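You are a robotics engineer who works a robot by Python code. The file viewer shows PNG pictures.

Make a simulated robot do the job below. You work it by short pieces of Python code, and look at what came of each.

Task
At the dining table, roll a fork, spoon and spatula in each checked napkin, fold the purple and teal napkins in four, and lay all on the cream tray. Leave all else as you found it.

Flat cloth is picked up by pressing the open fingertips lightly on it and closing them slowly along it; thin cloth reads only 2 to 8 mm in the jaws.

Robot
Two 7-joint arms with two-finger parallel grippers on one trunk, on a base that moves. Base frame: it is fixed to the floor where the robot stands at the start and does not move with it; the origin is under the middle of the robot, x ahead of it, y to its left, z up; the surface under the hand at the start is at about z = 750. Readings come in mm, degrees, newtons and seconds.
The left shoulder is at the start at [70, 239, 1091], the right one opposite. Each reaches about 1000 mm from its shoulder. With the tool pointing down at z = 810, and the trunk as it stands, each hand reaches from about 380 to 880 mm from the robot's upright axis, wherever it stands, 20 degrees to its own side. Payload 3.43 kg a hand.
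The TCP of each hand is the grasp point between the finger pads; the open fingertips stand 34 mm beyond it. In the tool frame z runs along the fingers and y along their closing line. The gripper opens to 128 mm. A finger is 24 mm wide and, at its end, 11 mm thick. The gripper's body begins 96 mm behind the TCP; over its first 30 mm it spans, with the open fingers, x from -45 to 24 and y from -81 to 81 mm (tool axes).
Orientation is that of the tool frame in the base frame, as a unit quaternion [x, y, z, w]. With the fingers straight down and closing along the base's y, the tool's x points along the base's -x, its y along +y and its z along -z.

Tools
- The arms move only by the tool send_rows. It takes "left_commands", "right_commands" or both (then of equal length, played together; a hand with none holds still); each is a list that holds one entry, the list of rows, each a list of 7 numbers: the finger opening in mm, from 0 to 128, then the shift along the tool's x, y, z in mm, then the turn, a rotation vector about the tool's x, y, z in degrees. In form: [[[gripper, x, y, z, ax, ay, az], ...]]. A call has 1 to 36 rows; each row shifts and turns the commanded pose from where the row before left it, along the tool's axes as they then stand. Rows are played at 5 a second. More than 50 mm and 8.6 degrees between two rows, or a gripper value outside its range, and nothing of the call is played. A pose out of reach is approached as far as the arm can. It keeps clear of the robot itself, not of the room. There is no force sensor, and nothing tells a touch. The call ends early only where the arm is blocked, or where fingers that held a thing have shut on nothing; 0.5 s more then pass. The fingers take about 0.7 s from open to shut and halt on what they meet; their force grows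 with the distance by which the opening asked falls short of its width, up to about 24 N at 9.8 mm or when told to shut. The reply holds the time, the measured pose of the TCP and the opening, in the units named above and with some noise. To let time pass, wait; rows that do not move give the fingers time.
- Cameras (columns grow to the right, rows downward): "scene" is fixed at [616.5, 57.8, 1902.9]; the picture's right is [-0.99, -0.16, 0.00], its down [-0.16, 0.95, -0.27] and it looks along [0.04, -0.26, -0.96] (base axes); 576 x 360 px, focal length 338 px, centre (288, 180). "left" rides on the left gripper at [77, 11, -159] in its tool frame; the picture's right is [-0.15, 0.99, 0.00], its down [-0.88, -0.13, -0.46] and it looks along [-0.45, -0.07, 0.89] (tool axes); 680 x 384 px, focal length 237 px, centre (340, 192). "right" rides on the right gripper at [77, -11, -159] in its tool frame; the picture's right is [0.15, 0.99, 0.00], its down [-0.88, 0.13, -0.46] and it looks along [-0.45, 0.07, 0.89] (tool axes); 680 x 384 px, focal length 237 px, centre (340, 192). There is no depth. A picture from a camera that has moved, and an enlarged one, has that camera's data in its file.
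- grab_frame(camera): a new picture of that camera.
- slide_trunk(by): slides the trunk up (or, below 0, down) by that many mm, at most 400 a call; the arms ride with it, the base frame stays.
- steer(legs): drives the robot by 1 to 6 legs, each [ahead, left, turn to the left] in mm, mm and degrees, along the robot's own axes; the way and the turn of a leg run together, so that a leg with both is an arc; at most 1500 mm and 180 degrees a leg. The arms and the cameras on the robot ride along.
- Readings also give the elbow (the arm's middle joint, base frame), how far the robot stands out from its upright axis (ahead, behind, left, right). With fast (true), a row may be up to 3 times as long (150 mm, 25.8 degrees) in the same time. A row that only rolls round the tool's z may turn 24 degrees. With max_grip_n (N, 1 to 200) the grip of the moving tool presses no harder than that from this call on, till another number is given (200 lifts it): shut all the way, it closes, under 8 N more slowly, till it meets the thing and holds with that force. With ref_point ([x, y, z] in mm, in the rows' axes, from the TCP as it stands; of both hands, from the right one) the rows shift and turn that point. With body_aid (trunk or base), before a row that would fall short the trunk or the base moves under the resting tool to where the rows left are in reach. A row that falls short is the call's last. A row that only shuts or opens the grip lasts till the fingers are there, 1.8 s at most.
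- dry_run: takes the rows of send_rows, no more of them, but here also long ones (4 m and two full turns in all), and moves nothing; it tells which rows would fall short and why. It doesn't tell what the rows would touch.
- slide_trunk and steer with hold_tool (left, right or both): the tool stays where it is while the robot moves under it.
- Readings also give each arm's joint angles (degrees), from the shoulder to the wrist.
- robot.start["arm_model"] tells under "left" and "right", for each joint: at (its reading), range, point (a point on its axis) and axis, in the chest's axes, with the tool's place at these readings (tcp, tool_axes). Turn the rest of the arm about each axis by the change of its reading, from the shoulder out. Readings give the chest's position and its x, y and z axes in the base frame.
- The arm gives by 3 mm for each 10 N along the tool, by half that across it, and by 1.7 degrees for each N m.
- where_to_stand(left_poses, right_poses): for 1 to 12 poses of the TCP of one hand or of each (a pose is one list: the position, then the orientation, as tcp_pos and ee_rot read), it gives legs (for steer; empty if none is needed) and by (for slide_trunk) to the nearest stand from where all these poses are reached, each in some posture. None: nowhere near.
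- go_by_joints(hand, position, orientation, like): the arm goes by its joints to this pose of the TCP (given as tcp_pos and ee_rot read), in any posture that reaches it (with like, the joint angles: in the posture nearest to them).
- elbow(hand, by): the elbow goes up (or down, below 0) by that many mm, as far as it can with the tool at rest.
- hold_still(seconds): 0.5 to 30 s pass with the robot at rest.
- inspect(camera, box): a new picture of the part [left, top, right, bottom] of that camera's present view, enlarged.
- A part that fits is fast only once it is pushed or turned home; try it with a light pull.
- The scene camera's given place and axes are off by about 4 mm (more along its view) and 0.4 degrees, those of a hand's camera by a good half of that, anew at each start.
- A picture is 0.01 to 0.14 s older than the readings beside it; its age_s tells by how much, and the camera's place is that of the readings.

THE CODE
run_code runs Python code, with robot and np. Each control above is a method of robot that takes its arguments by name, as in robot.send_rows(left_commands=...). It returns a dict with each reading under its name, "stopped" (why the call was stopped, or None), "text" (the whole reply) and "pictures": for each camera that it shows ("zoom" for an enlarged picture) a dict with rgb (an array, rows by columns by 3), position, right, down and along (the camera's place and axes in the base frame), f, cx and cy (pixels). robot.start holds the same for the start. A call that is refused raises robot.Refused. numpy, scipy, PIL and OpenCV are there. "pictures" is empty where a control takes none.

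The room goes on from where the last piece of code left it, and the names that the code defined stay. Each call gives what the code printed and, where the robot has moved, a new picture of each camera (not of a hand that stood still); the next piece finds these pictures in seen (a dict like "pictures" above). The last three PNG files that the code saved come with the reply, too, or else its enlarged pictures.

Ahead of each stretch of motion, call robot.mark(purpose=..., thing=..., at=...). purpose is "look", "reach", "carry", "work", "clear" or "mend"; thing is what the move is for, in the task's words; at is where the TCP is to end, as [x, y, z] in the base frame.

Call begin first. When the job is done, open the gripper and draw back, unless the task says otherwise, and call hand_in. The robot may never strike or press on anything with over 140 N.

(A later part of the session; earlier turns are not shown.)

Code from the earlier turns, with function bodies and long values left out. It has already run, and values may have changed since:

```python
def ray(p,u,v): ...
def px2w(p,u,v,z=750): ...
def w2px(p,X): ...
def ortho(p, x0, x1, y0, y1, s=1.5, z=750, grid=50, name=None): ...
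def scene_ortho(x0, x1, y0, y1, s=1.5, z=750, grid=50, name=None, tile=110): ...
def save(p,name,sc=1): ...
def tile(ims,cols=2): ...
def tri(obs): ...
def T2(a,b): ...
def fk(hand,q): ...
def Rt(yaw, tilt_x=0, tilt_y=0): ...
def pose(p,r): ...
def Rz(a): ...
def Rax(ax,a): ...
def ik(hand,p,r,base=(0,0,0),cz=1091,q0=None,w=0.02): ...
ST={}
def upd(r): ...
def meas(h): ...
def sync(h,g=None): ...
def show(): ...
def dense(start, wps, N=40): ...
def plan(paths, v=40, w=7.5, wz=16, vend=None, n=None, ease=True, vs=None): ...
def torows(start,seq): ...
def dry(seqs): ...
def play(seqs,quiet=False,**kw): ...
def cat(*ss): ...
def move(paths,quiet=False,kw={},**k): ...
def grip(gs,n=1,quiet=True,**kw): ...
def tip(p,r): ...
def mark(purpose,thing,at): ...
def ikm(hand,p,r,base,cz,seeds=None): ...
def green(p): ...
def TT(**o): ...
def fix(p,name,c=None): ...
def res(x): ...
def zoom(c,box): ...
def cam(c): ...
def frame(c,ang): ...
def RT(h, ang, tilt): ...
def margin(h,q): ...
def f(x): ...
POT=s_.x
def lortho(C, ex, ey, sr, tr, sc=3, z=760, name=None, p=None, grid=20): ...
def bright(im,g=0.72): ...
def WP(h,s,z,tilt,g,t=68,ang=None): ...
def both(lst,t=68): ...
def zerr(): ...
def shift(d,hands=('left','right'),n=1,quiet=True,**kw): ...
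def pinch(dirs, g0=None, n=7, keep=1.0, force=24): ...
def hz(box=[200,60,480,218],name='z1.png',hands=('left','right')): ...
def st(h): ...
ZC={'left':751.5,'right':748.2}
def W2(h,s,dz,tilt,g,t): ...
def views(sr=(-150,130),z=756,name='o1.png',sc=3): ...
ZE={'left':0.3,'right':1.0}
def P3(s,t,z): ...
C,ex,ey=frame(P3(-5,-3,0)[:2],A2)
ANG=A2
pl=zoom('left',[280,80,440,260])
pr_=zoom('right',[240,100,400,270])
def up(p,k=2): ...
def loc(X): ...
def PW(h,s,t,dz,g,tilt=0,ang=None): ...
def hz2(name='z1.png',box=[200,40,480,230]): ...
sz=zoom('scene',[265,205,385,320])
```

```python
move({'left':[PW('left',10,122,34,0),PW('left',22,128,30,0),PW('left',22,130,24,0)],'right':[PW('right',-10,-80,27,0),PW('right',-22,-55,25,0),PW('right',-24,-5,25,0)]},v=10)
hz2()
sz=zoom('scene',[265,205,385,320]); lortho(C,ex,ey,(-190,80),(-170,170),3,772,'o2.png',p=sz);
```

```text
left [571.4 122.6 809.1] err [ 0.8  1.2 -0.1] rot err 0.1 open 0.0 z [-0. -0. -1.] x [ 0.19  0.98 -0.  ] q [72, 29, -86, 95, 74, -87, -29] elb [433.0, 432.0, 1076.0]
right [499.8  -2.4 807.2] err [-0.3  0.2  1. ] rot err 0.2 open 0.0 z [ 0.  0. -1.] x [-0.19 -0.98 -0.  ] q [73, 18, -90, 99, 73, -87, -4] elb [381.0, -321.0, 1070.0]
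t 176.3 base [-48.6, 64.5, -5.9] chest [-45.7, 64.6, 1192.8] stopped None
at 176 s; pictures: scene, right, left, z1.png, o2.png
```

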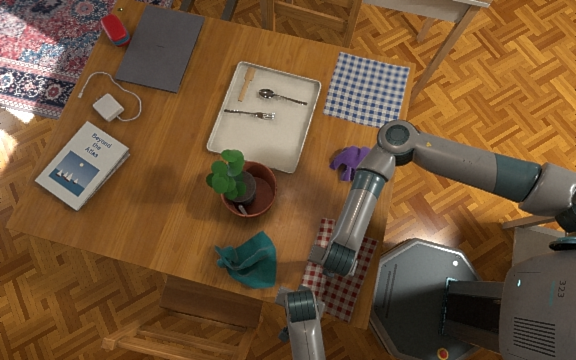

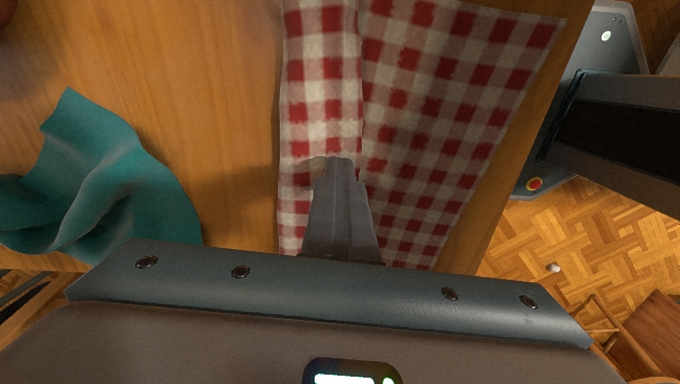

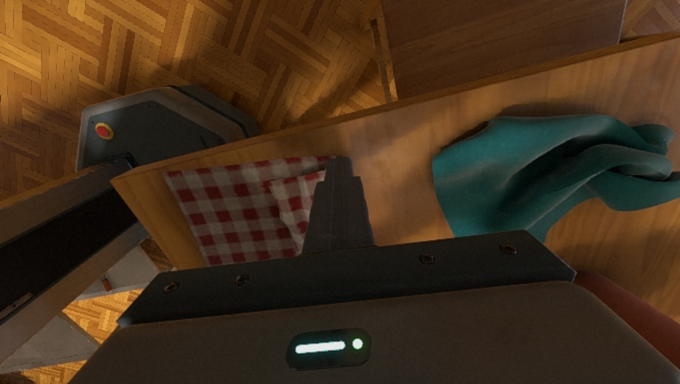

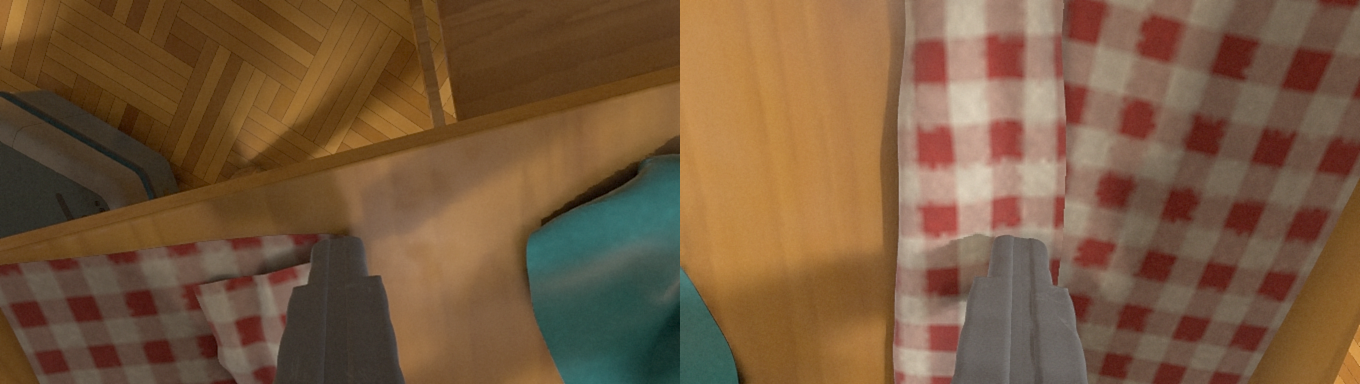

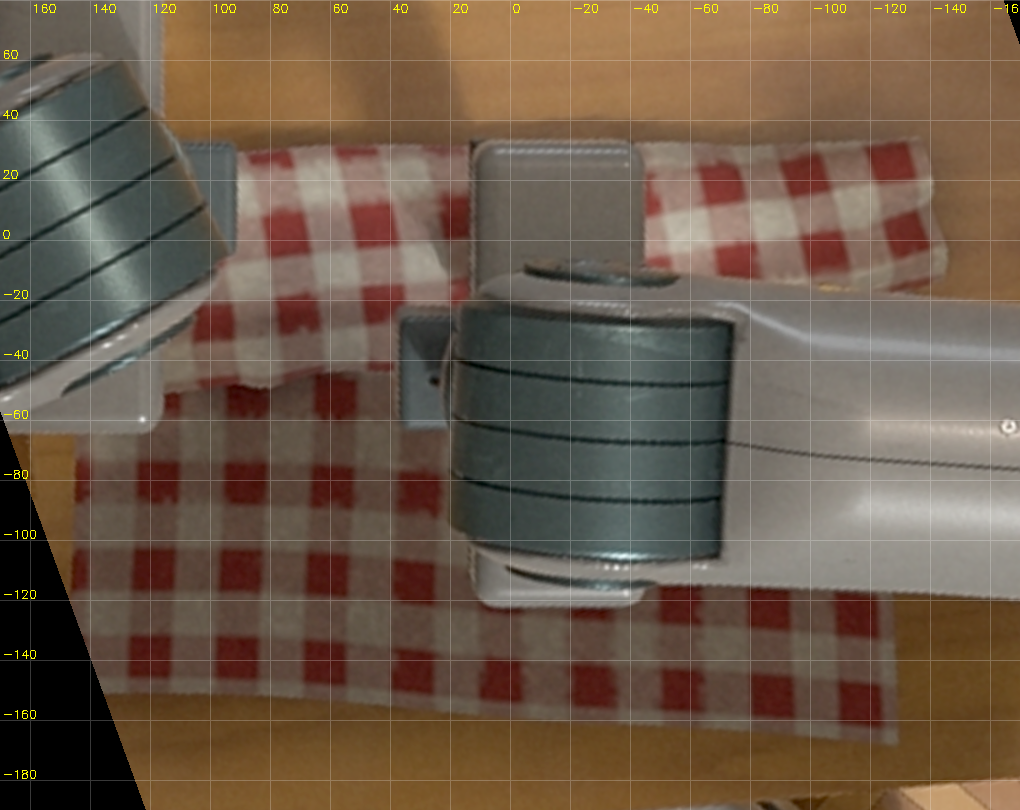

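```python
move({'left':[PW('left',5,120,36,0),PW('left',-44,113,30,0),PW('left',-46,113,7,0),PW('left',-42,113,5,0)],'right':[PW('right',-28,-5,28,0),PW('right',-38,-5,26,0),PW('right',-40,-5,8,0),PW('right',-37,-5,6,0)]},vs=[20,25,10,5],quiet=True)
print(zerr())
mark('reach','red checked napkin',PW('right',-137,-100,0,38)[0])
s=plan({'left':[PW('left',-55,113,20,10),PW('left',-100,116,35,38,6),PW('left',-121,118,25,38,0)],'right':[PW('right',-55,-15,20,10),PW('right',-105,-75,35,38,6),PW('right',-135,-98,25,38,0)]},v=30)
dry(s); play(s)
hz2(box=[120,60,520,286])
sz=zoom('scene',[265,205,385,320]); lortho(C,ex,ey,(-190,80),(-170,170),3,765,'o2.png',p=sz); views((-200,60),751)
```

```text
{'left': (np.float64(755.5), np.float64(-0.7)), 'right': (np.float64(754.7), np.float64(1.5))}
DRY: every row is in reach
left [428.6 137.1 810.5] err [0.7 0.7 0.3] rot err 0.2 open 37.0 z [ 0.  0. -1.] x [0.19 0.98 0.  ] q [69, 34, -89, 122, 69, -90, -8] elb [411.0, 474.0, 1060.0]
right [373.  -73.1 807.9] err [-0.7  0.   1.7] rot err 0.4 open 37.0 z [ 0.  0. -1.] x [-0.19 -0.98 -0.  ] q [70, 31, -92, 126, 68, -89, 10] elb [332.0, -410.0, 1060.0]
t 180.0 base [-48.6, 64.5, -5.9] chest [-46.6, 64.3, 1192.0] stopped None
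at 180 s; pictures: scene, right, left, z1.png, o2.png, o1.png
```

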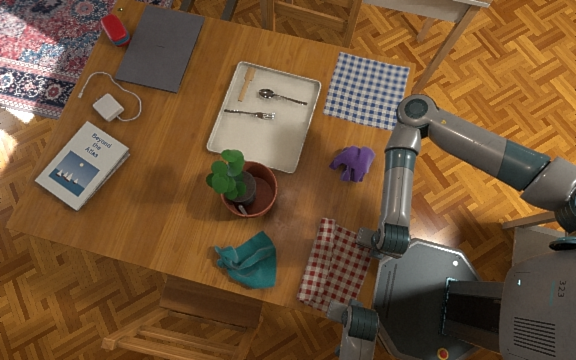

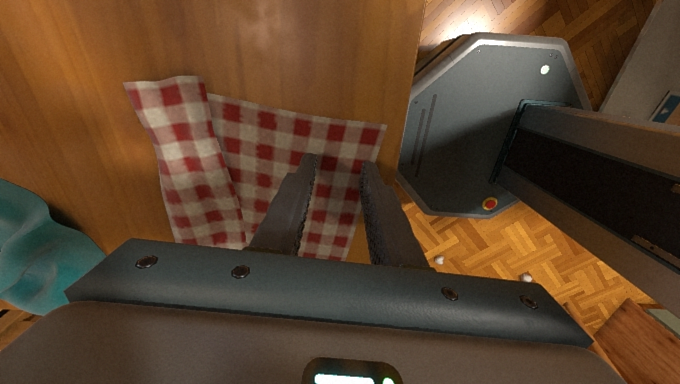

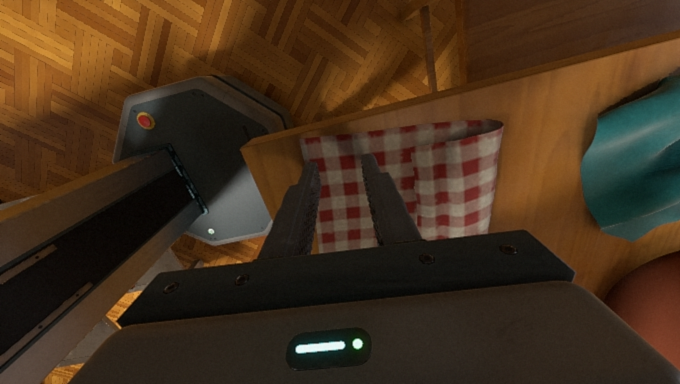

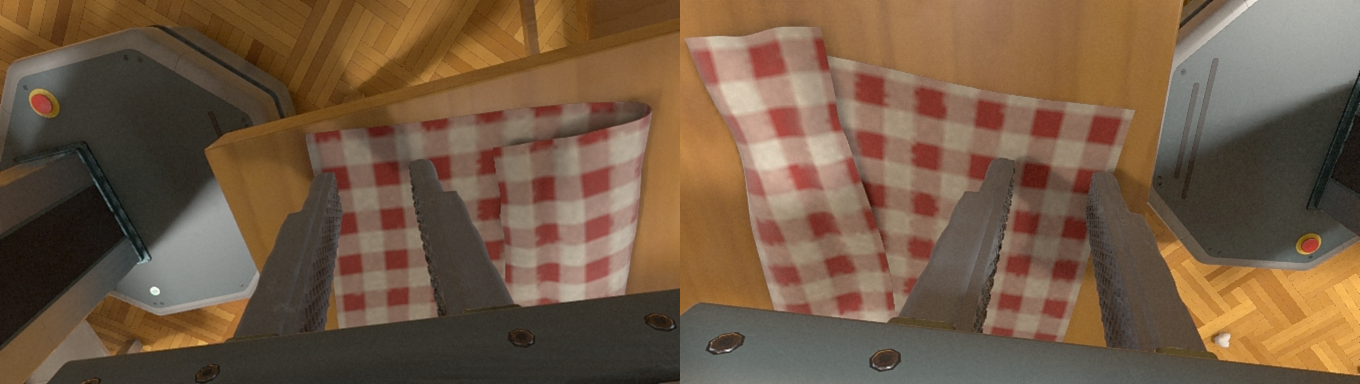

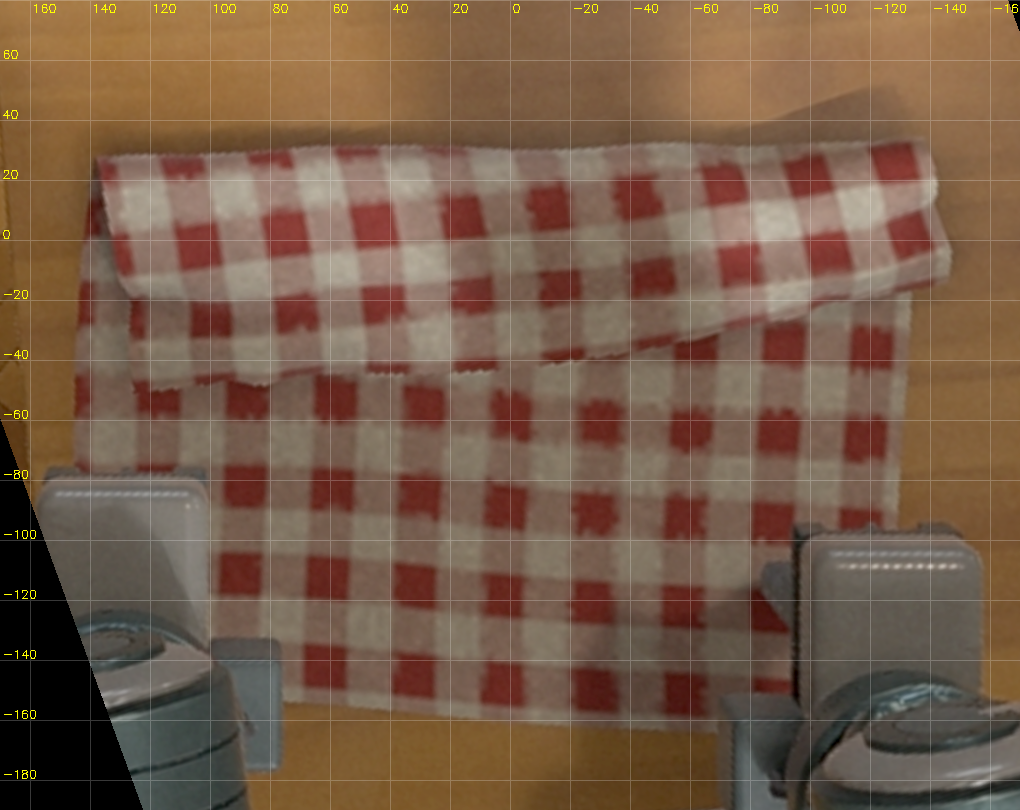

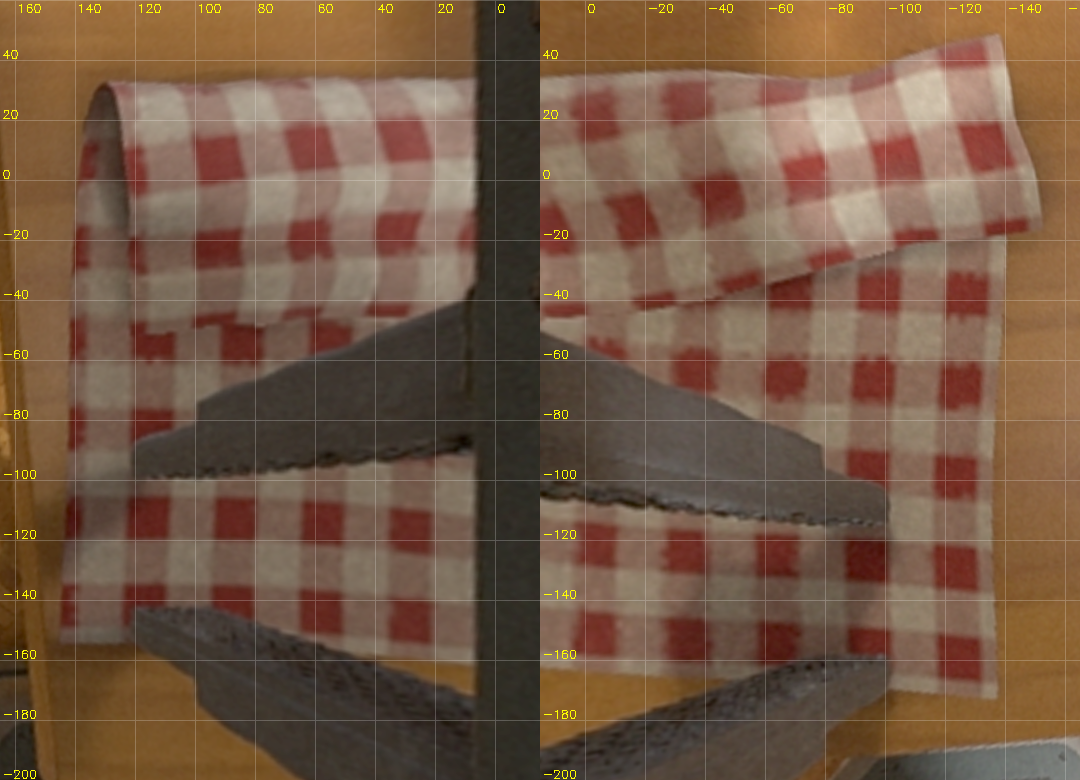

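```python
def press_pinch(W,force=12,dz=-2.3,g0=38,pre=[]):
    # W: {hand:(s,t,ang)} ; goes down, presses lightly, closes evenly
    s1=plan({h:[PW(h,s,t,10,g0,0,a),PW(h,s,t,3,g0,0,a),PW(h,s,t,dz,g0,0,a)] for h,(s,t,a) in W.items()},vs=[25,10,5])
    gs=[g0]+list(np.arange(g0-4,3,-4.2))+[0,0]
    s2={h:[(s1[h][-1][0],s1[h][-1][1],float(g)) for g in gs] for h in s1}
    play(cat(s1,s2),quiet=True,max_grip_n=force); print(zerr(),ST['left_opening'],ST['right_opening'])
mark('work','red checked napkin',PW('right',-141,-106,0,0)[0])
press_pinch({'left':(-126,118,-12),'right':(-141,-106,-13)})
sz=zoom('scene',[265,205,385,320]); lortho(C,ex,ey,(-190,80),(-170,170),3,762,'o2.png',p=sz); hz2(box=[120,60,520,286])
```

```text
{'left': (np.float64(751.3), np.float64(2.4)), 'right': (np.float64(748.8), np.float64(3.9))} 7.6 2.0
at 186 s; pictures: scene, right, left, o2.png, z1.png
```

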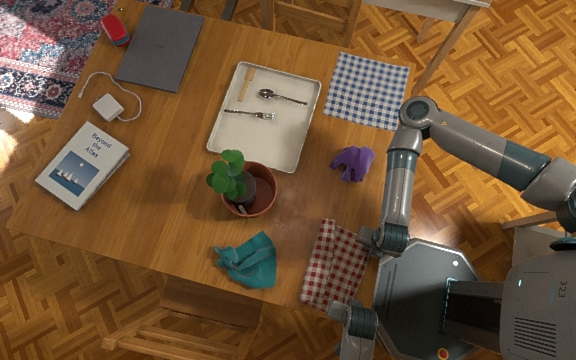

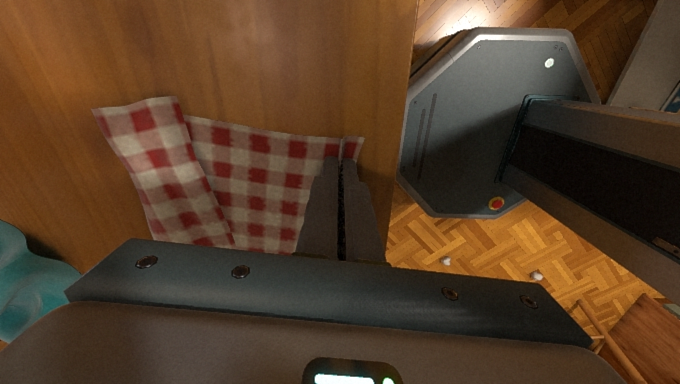

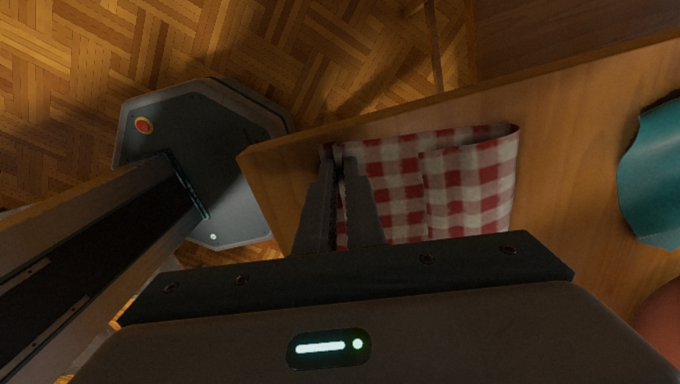

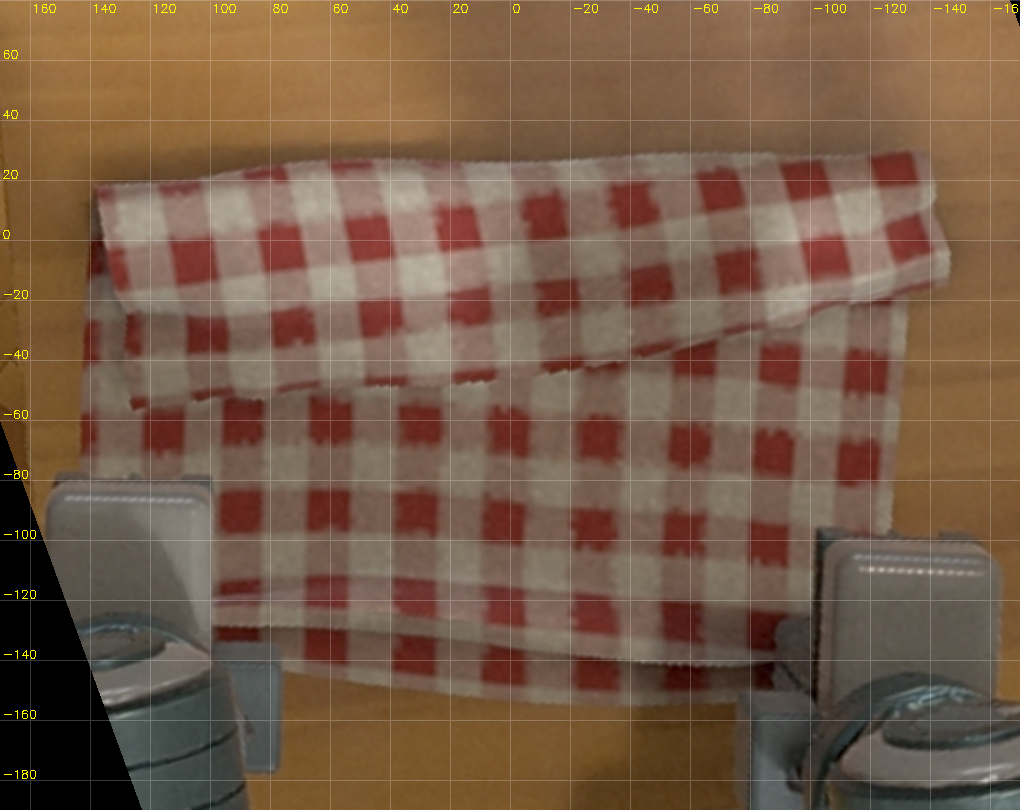

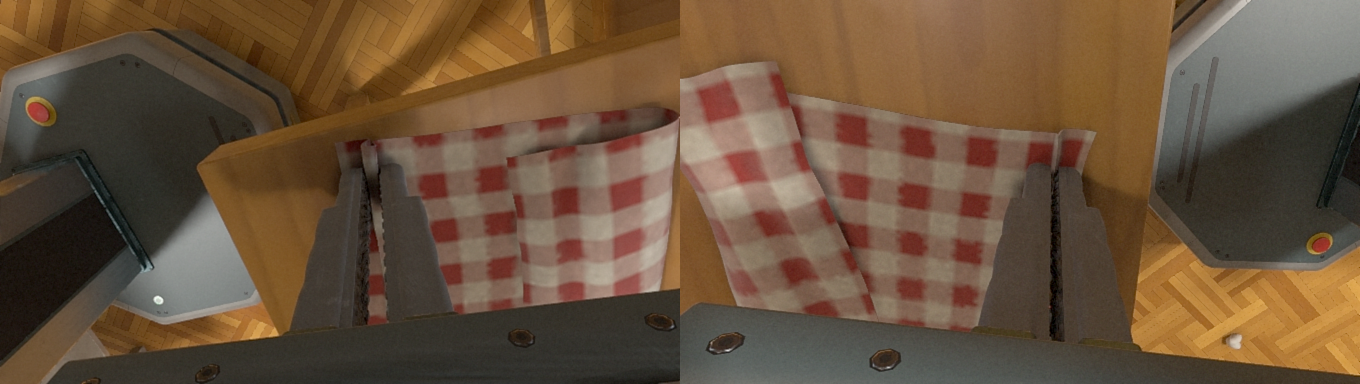

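```python
def handpts(h):
    P=[]
    for x in np.linspace(-26,26,3):
        for y in np.linspace(-84,84,9):
            for z in (-96,-126,-160): P.append([x,y,z])
    for y in (-20,20):
        for z in(-96,-160): P.append([-47,y,z])
    cy=11 if h=='left' else -11
    for x in (55,102):
        for y in(-24,24):
            for z in(-140,-190): P.append([x,cy+y,z])
    for a in np.linspace(0,2*np.pi,10)[:-1]:
        for z in(-180,-236,-280): P.append([52*np.cos(a),52*np.sin(a),z])
    for x in(-13,13):
        for y in(-35,35):
            for z in(34,-30): P.append([x,y,z])
    return np.array(P,float)
def clear(seqs,verbose=True):
    out={}
    for h,s in seqs.items():
        H=handpts(h); m=1e9; mz=1e9; ml=1e9
        for p,r,g in s:
            X=p+r.apply(H); rad=np.linalg.norm(X[:,:2]-POT[:2],axis=1)-np.interp(X[:,2],[750,868],[72,92]); dz=X[:,2]-870
            d=np.where(dz<0,rad,np.hypot(np.maximum(rad,0),dz)); m=min(m,d.min())
            dl=np.linalg.norm(np.maximum(np.maximum(np.array([775,-262,860])-X,X-np.array([920,-95,1030])),0),axis=1); ml=min(ml,dl.min())
            mz=min(mz,X[:-8,2].min()-750)
        out[h]=dict(pot=round(m),leaves=round(ml),body_z=round(mz))
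    if verbose: print(out)
    return out
s=plan({'left':[PW('left',-150,118,8,0,0,-12),PW('left',-178,118,12,0,0,-12)],'right':[PW('right',-168,-106,8,0,0,-13),PW('right',-200,-106,12,0,0,-13)]},v=12)
dry(s); play(s)
sz=zoom('scene',[285,205,405,320]); lortho(C,ex,ey,(-230,40),(-170,170),3,762,'o2.png',p=sz);
```

```text
DRY: every row is in reach
left [372.9 148.  797. ] err [ 1.   0.9 -0.2] rot err 0.1 open 7.3 z [ 0.  0. -1.] x [0.21 0.98 0.  ] q [66, 36, -91, 130, 65, -91, -2] elb [398.0, 485.0, 1041.0]
right [307.5 -69.7 794.3] err [-0.8 -0.9  1.1] rot err 0.2 open 2.0 z [ 0.  0. -1.] x [-0.23 -0.97 -0.  ] q [66, 31, -94, 134, 63, -92, 21] elb [320.0, -408.0, 1031.0]
t 187.5 base [-48.6, 64.5, -5.9] chest [-46.9, 64.5, 1192.0] stopped None
at 188 s; pictures: scene, right, left, o2.png
```

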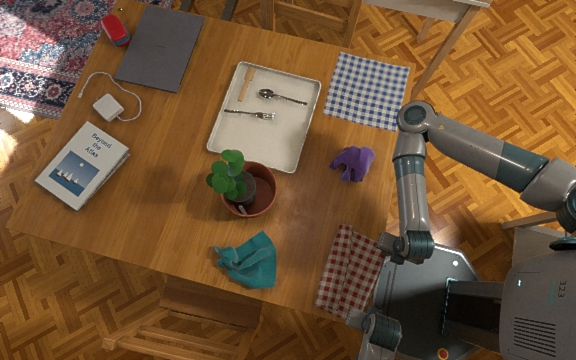

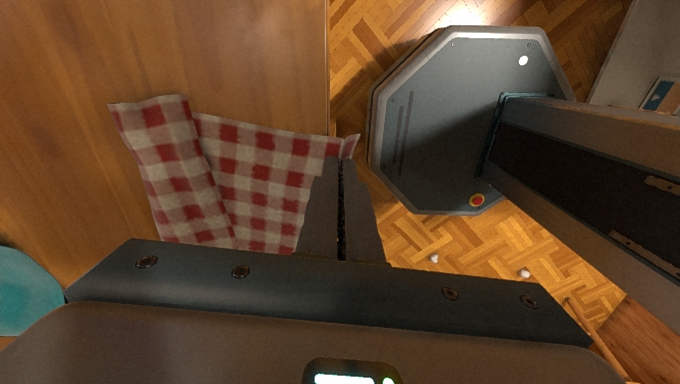

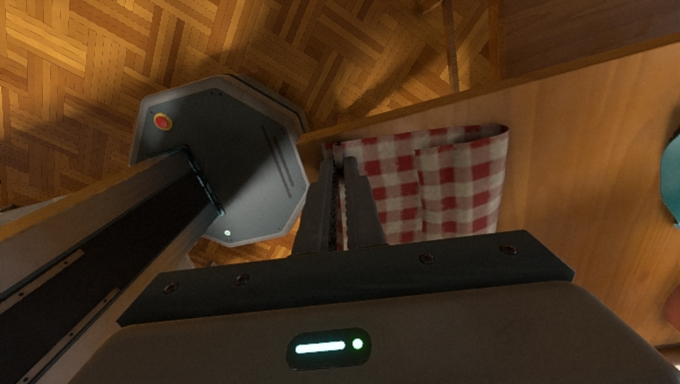

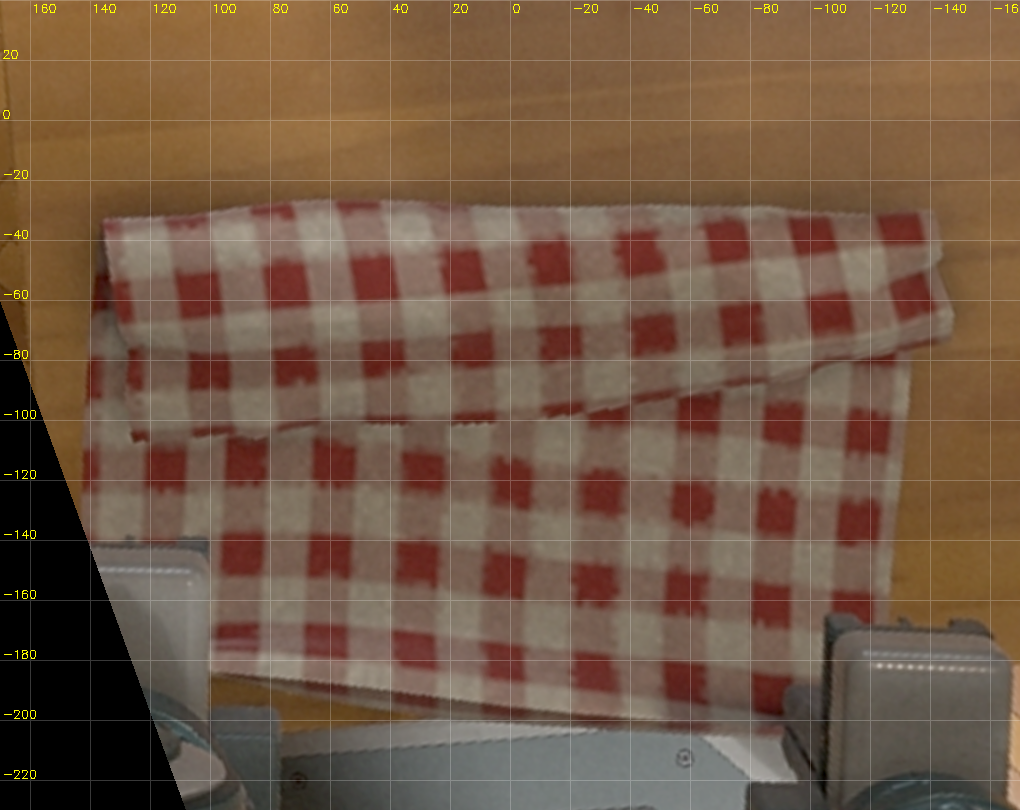

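```python
La=[(-170,32,-3),(-141,66,-8),(-94,85,-16),(-47,72,-24),(-18,43,-30),(-8,22,-34)]
Ra=[(-192,38,-3),(-154,87,-8),(-94,110,-16),(-34,94,-24),(5,50,-30),(17,16,-34)]
s=plan({'left':[PW('left',a,117,z,0,t,-10) for a,z,t in La],'right':[PW('right',a,-106,z,0,t,-10) for a,z,t in Ra]},v=16)
clear(s); dry(s); mark('work','red checked napkin',s['right'][-1][0]); play(s)
sz=zoom('scene',[275,205,405,320]); lortho(C,ex,ey,(-170,80),(-170,170),3,768,'o2.png',p=sz); hz2(box=[160,60,520,264])
```

```text
{'left': {'pot': 159, 'leaves': 140, 'body_z': 84}, 'right': {'pot': 7, 'leaves': 39, 'body_z': 74}}
DRY: every row is in reach
left [557.7 111.2 801.1] err [ 0.3  0.2 -0.3] rot err 0.2 open 7.6 z [-0.55  0.1  -0.83] x [0.17 0.99 0.  ] q [72, 14, -85, 59, 97, -106, -47] elb [451.0, 328.0, 1062.0]
right [ 540.  -113.8  792.5] err [-0.2 -1.   1.1] rot err 0.5 open 2.0 z [-0.55  0.1  -0.83] x [-0.17 -0.99 -0.  ] q [72, 16, -87, 59, 100, -102, -43] elb [382.0, -310.0, 1063.0]
t 192.4 base [-48.6, 64.5, -5.9] chest [-45.1, 64.0, 1191.8] stopped None
at 193 s; pictures: scene, right, left, o2.png, z1.png
```

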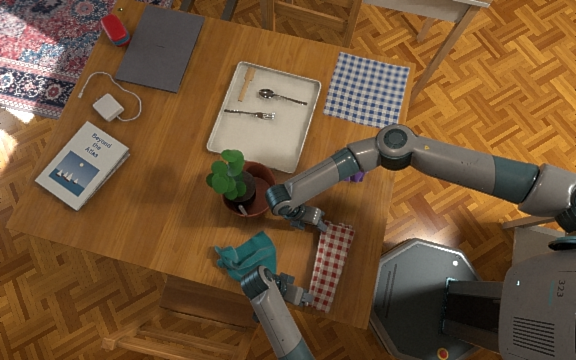

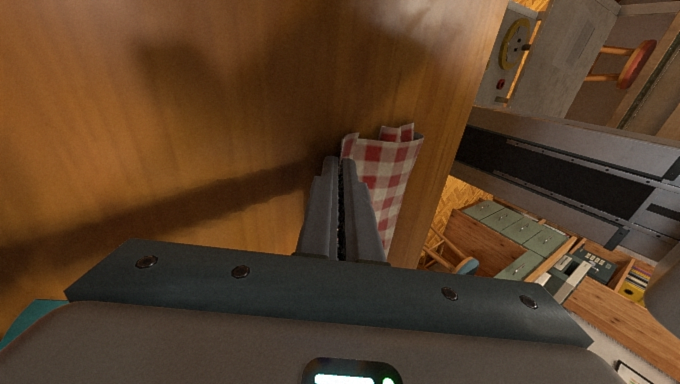

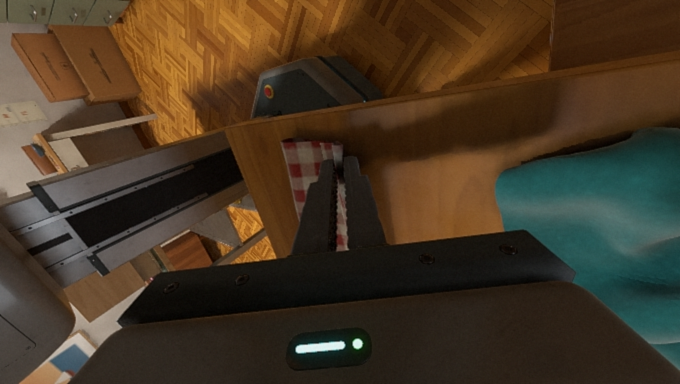

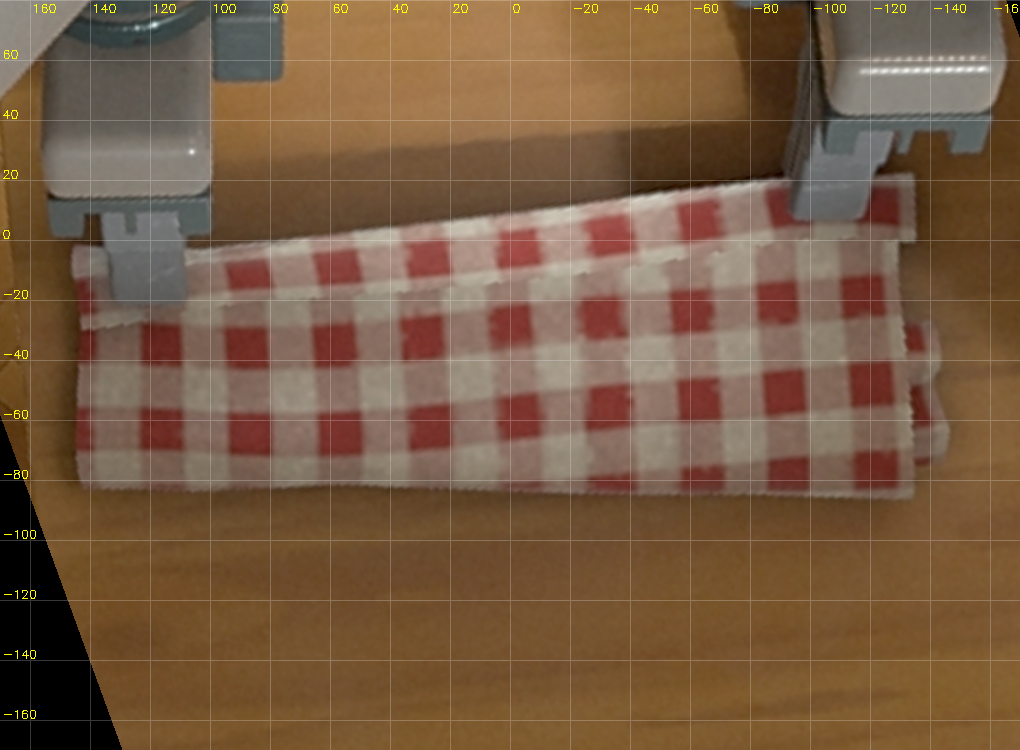

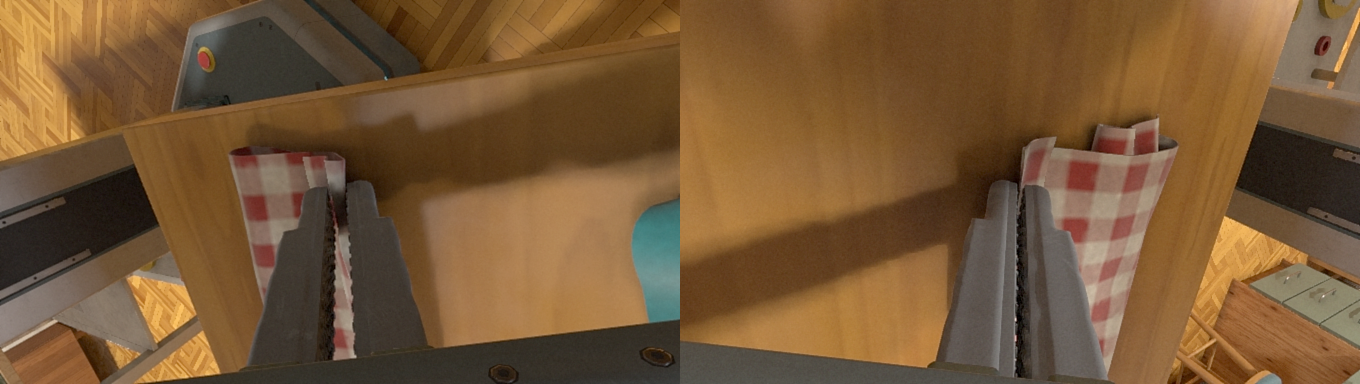

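```python
mark('clear','red checked napkin',PW('right',-30,-70,70,60)[0])
play(plan({'left':[PW('left',-6,117,20,28,-32,-10)],'right':[PW('right',17,-106,17,26,-30,-10)]},n=2),quiet=True)
s=plan({'left':[PW('left',8,117,48,34,-22,-10),PW('left',-25,100,72,60,0)],'right':[PW('right',26,-106,46,32,-18,-10),PW('right',-15,-90,72,60,0)]},v=25)
c=clear(s); assert c['right']['pot']>=5
play(s)
sz=zoom('scene',[275,205,405,320]); lortho(C,ex,ey,(-170,80),(-170,170),3,765,'o2.png',p=sz); hz2(box=[160,60,520,264])
```

```text
{'left': {'pot': 165, 'leaves': 151, 'body_z': 107}, 'right': {'pot': 29, 'leaves': 71, 'body_z': 106}}
left [518.6 101.4 858.1] err [-0.2  0.6  0.9] rot err 0.3 open 60.4 z [ 0.  0. -1.] x [0.19 0.98 0.  ] q [76, 29, -87, 106, 77, -90, -18] elb [440.0, 432.0, 1103.0]
right [492.6 -88.2 854.3] err [-0.4 -0.4  1.1] rot err 0.3 open 59.7 z [ 0.  0. -1.] x [-0.19 -0.98 -0.  ] q [77, 29, -89, 107, 78, -88, -7] elb [354.0, -399.0, 1108.0]
t 196.1 base [-48.6, 64.5, -5.9] chest [-45.8, 64.2, 1192.3] stopped None
at 196 s; pictures: scene, right, left, o2.png, z1.png
```

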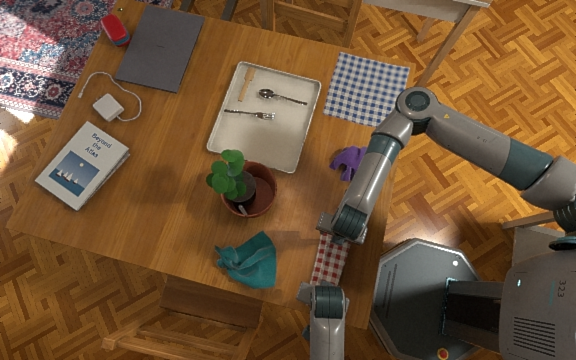

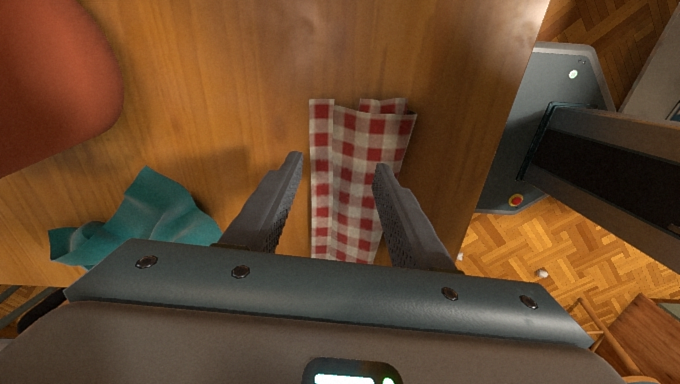

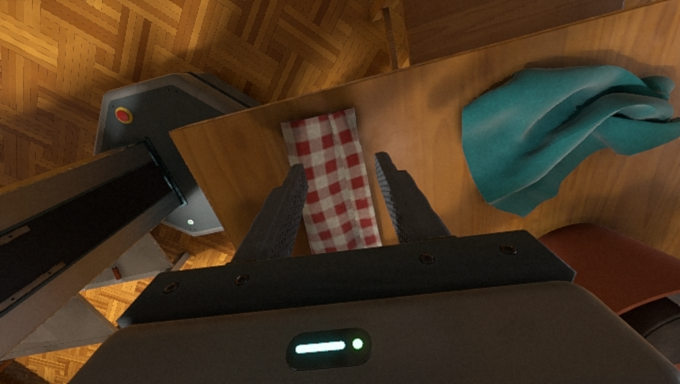

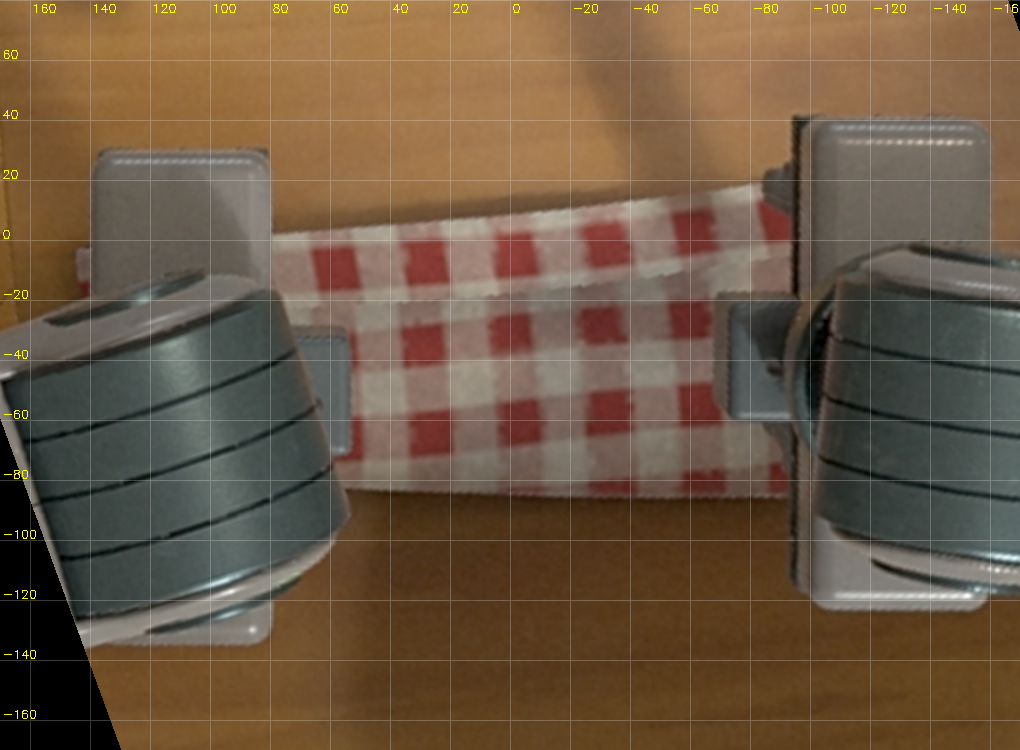

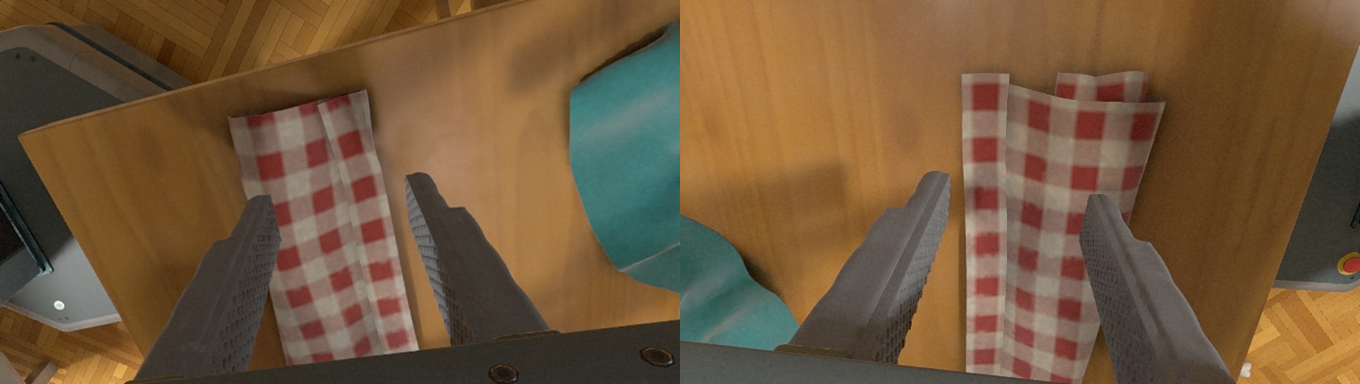

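```python
def FW(h,sfar,snear,t,dz,tilt=0,ang=None):
    # inner faces of the far and near finger
    return PW(h,(sfar+snear)/2,t,dz,sfar-snear,tilt,ang)
mark('work','red checked napkin',FW('right',15,-100,-15,12)[0])
move({'right':[FW('right',-22,-98,-85,35),FW('right',-22,-98,-85,9)],'left':[FW('left',-20,-95,108,60),FW('left',-20,-95,112,50)]},vs=[25,10],quiet=True)
a=bright(zoom('right',[160,60,520,264])['rgb']); print(zerr())
move({'right':[FW('right',-8,-98,-85,9),FW('right',6,-99,-85,15),FW('right',20,-100,-80,16),FW('right',18,-100,-50,13),FW('right',12,-100,-12,13)]},v=9)
b=bright(zoom('right',[160,60,520,264])['rgb']); c=bright(zoom('left',[160,60,520,264])['rgb'])
save(tile([a,b,c]),'z1.png')
```

```text
{'left': (np.float64(801.9), np.float64(0.7)), 'right': (np.float64(757.0), np.float64(0.8))}
left [489.4 119.7 836. ] err [0.3 1.1 0.8] rot err 0.2 open 75.2 z [ 0. -0. -1.] x [0.19 0.98 0.  ] q [74, 32, -88, 112, 74, -89, -15] elb [429.0, 453.0, 1088.0]
right [478.3  -6.2 795.6] err [-0.9 -0.5  1.4] rot err 0.2 open 113.9 z [ 0. -0. -1.] x [-0.19 -0.98 -0.  ] q [72, 19, -92, 102, 72, -86, -1] elb [376.0, -329.0, 1065.0]
t 200.7 base [-48.6, 64.5, -5.9] chest [-46.0, 64.8, 1192.7] stopped None
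at 201 s; pictures: scene, right, left, z1.png
```

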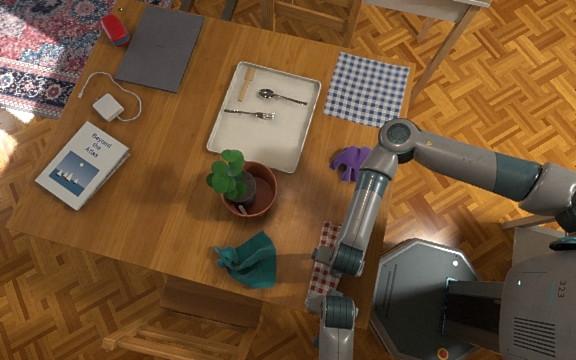

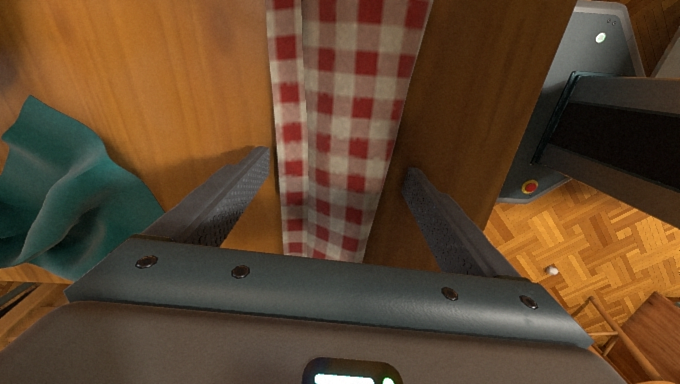

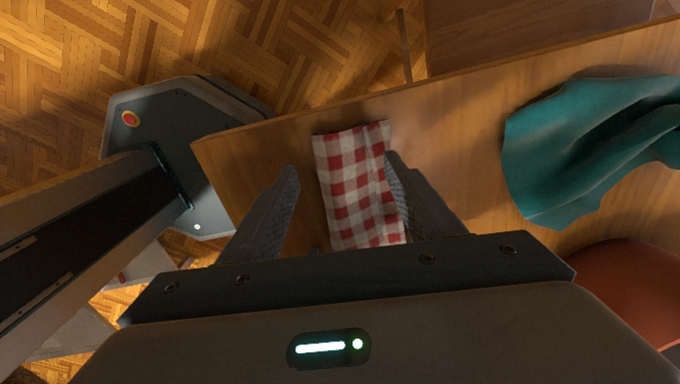

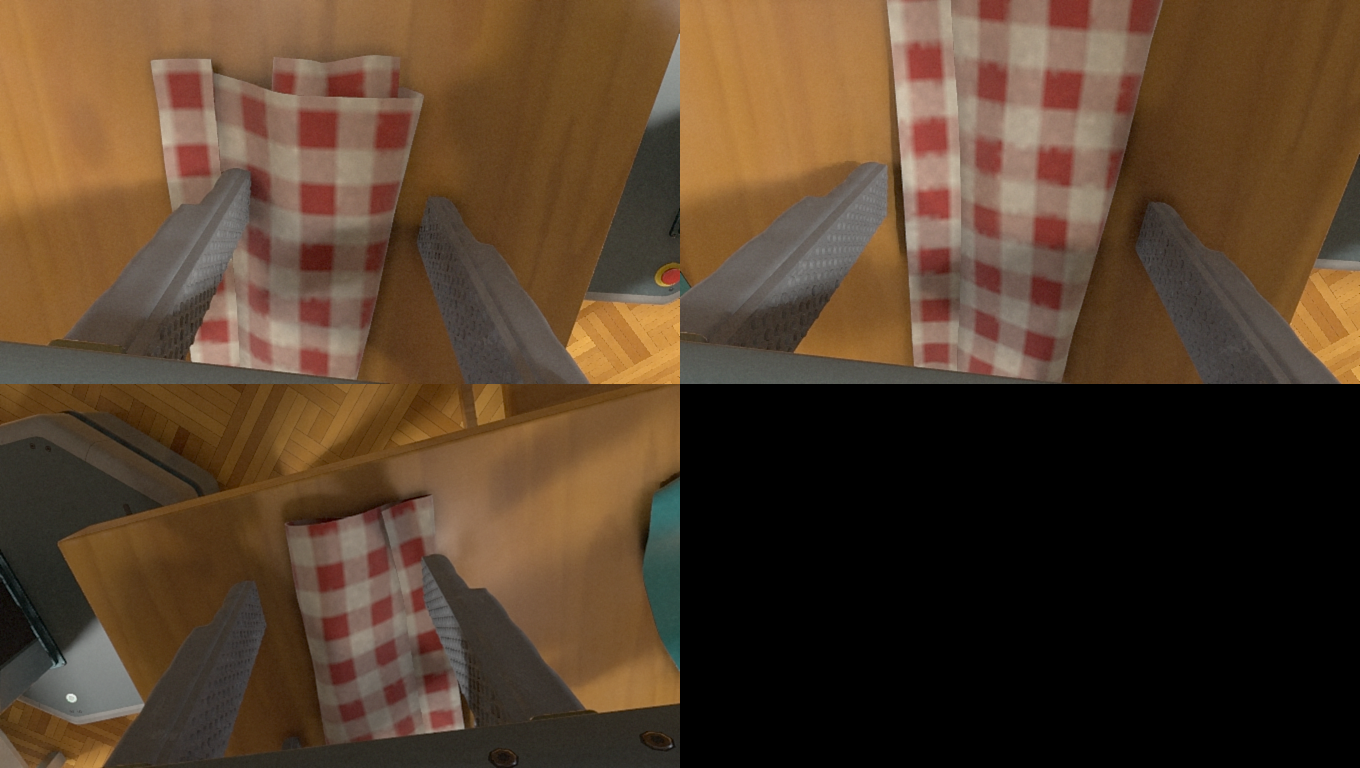

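```python
mark('mend','red checked napkin',FW('right',60,25,-110,12)[0])
s=plan({'right':[FW('right',20,-90,-25,42),FW('right',25,-10,-95,42),FW('right',24,-9,-112,20),FW('right',24,-9,-112,2.2)]},vs=[25,35,20,8])
clear(s); play(s,quiet=True); print(zerr())
a=bright(zoom('right',[230,80,460,210])['rgb'])
move({'right':[FW('right',33,0,-112,2.2),FW('right',40,7,-112,6),FW('right',47,14,-112,12)]},v=5,quiet=True)
b=bright(zoom('right',[230,80,460,210])['rgb'])
save(tile([a,b]),'z1.png')
```

```text
{'right': {'pot': 102, 'leaves': 174, 'body_z': 129}}
{'left': (np.float64(802.0), np.float64(0.8)), 'right': (np.float64(752.2), np.float64(2.8))}
at 205 s; pictures: scene, right, z1.png
```

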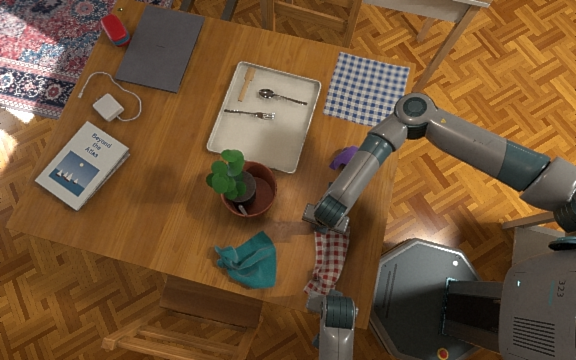

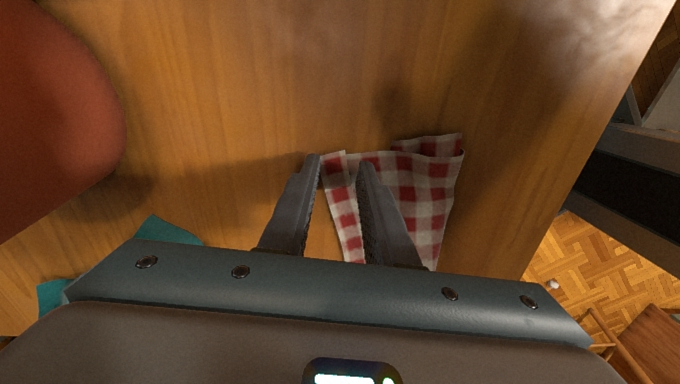

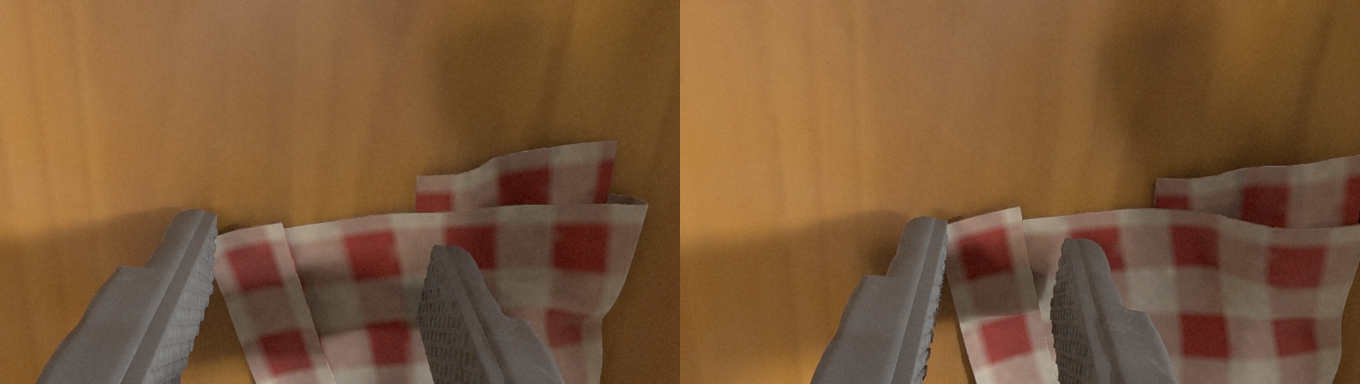

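```python
mark('reach','red checked napkin',FW('right',-18,-98,-55,5)[0])
move({'right':[FW('right',47,12,-112,40),FW('right',-10,-90,-100,60)],'left':[FW('left',-20,-95,112,55),FW('left',-20,-95,112,60)]},v=28)
sz=zoom('scene',[275,205,405,320]); lortho(C,ex,ey,(-130,60),(-170,170),3,765,'o2.png',p=sz); views((-130,60),760)
```

```text
left [489.2 119.7 845.3] err [0.1 1.1 0.1] rot err 0.2 open 75.2 z [ 0. -0. -1.] x [0.19 0.98 0.  ] q [75, 32, -87, 112, 75, -90, -14] elb [430.0, 454.0, 1092.9]
right [456.8 -92.1 841.7] err [ 0.  -1.1  0.5] rot err 0.2 open 80.2 z [ 0.  0. -1.] x [-0.19 -0.98 -0.  ] q [76, 31, -90, 114, 76, -88, -2] elb [343.0, -412.0, 1097.0]
t 207.0 base [-48.6, 64.5, -5.9] chest [-46.1, 64.2, 1192.1] stopped None
at 207 s; pictures: scene, right, left, o2.png, o1.png
```

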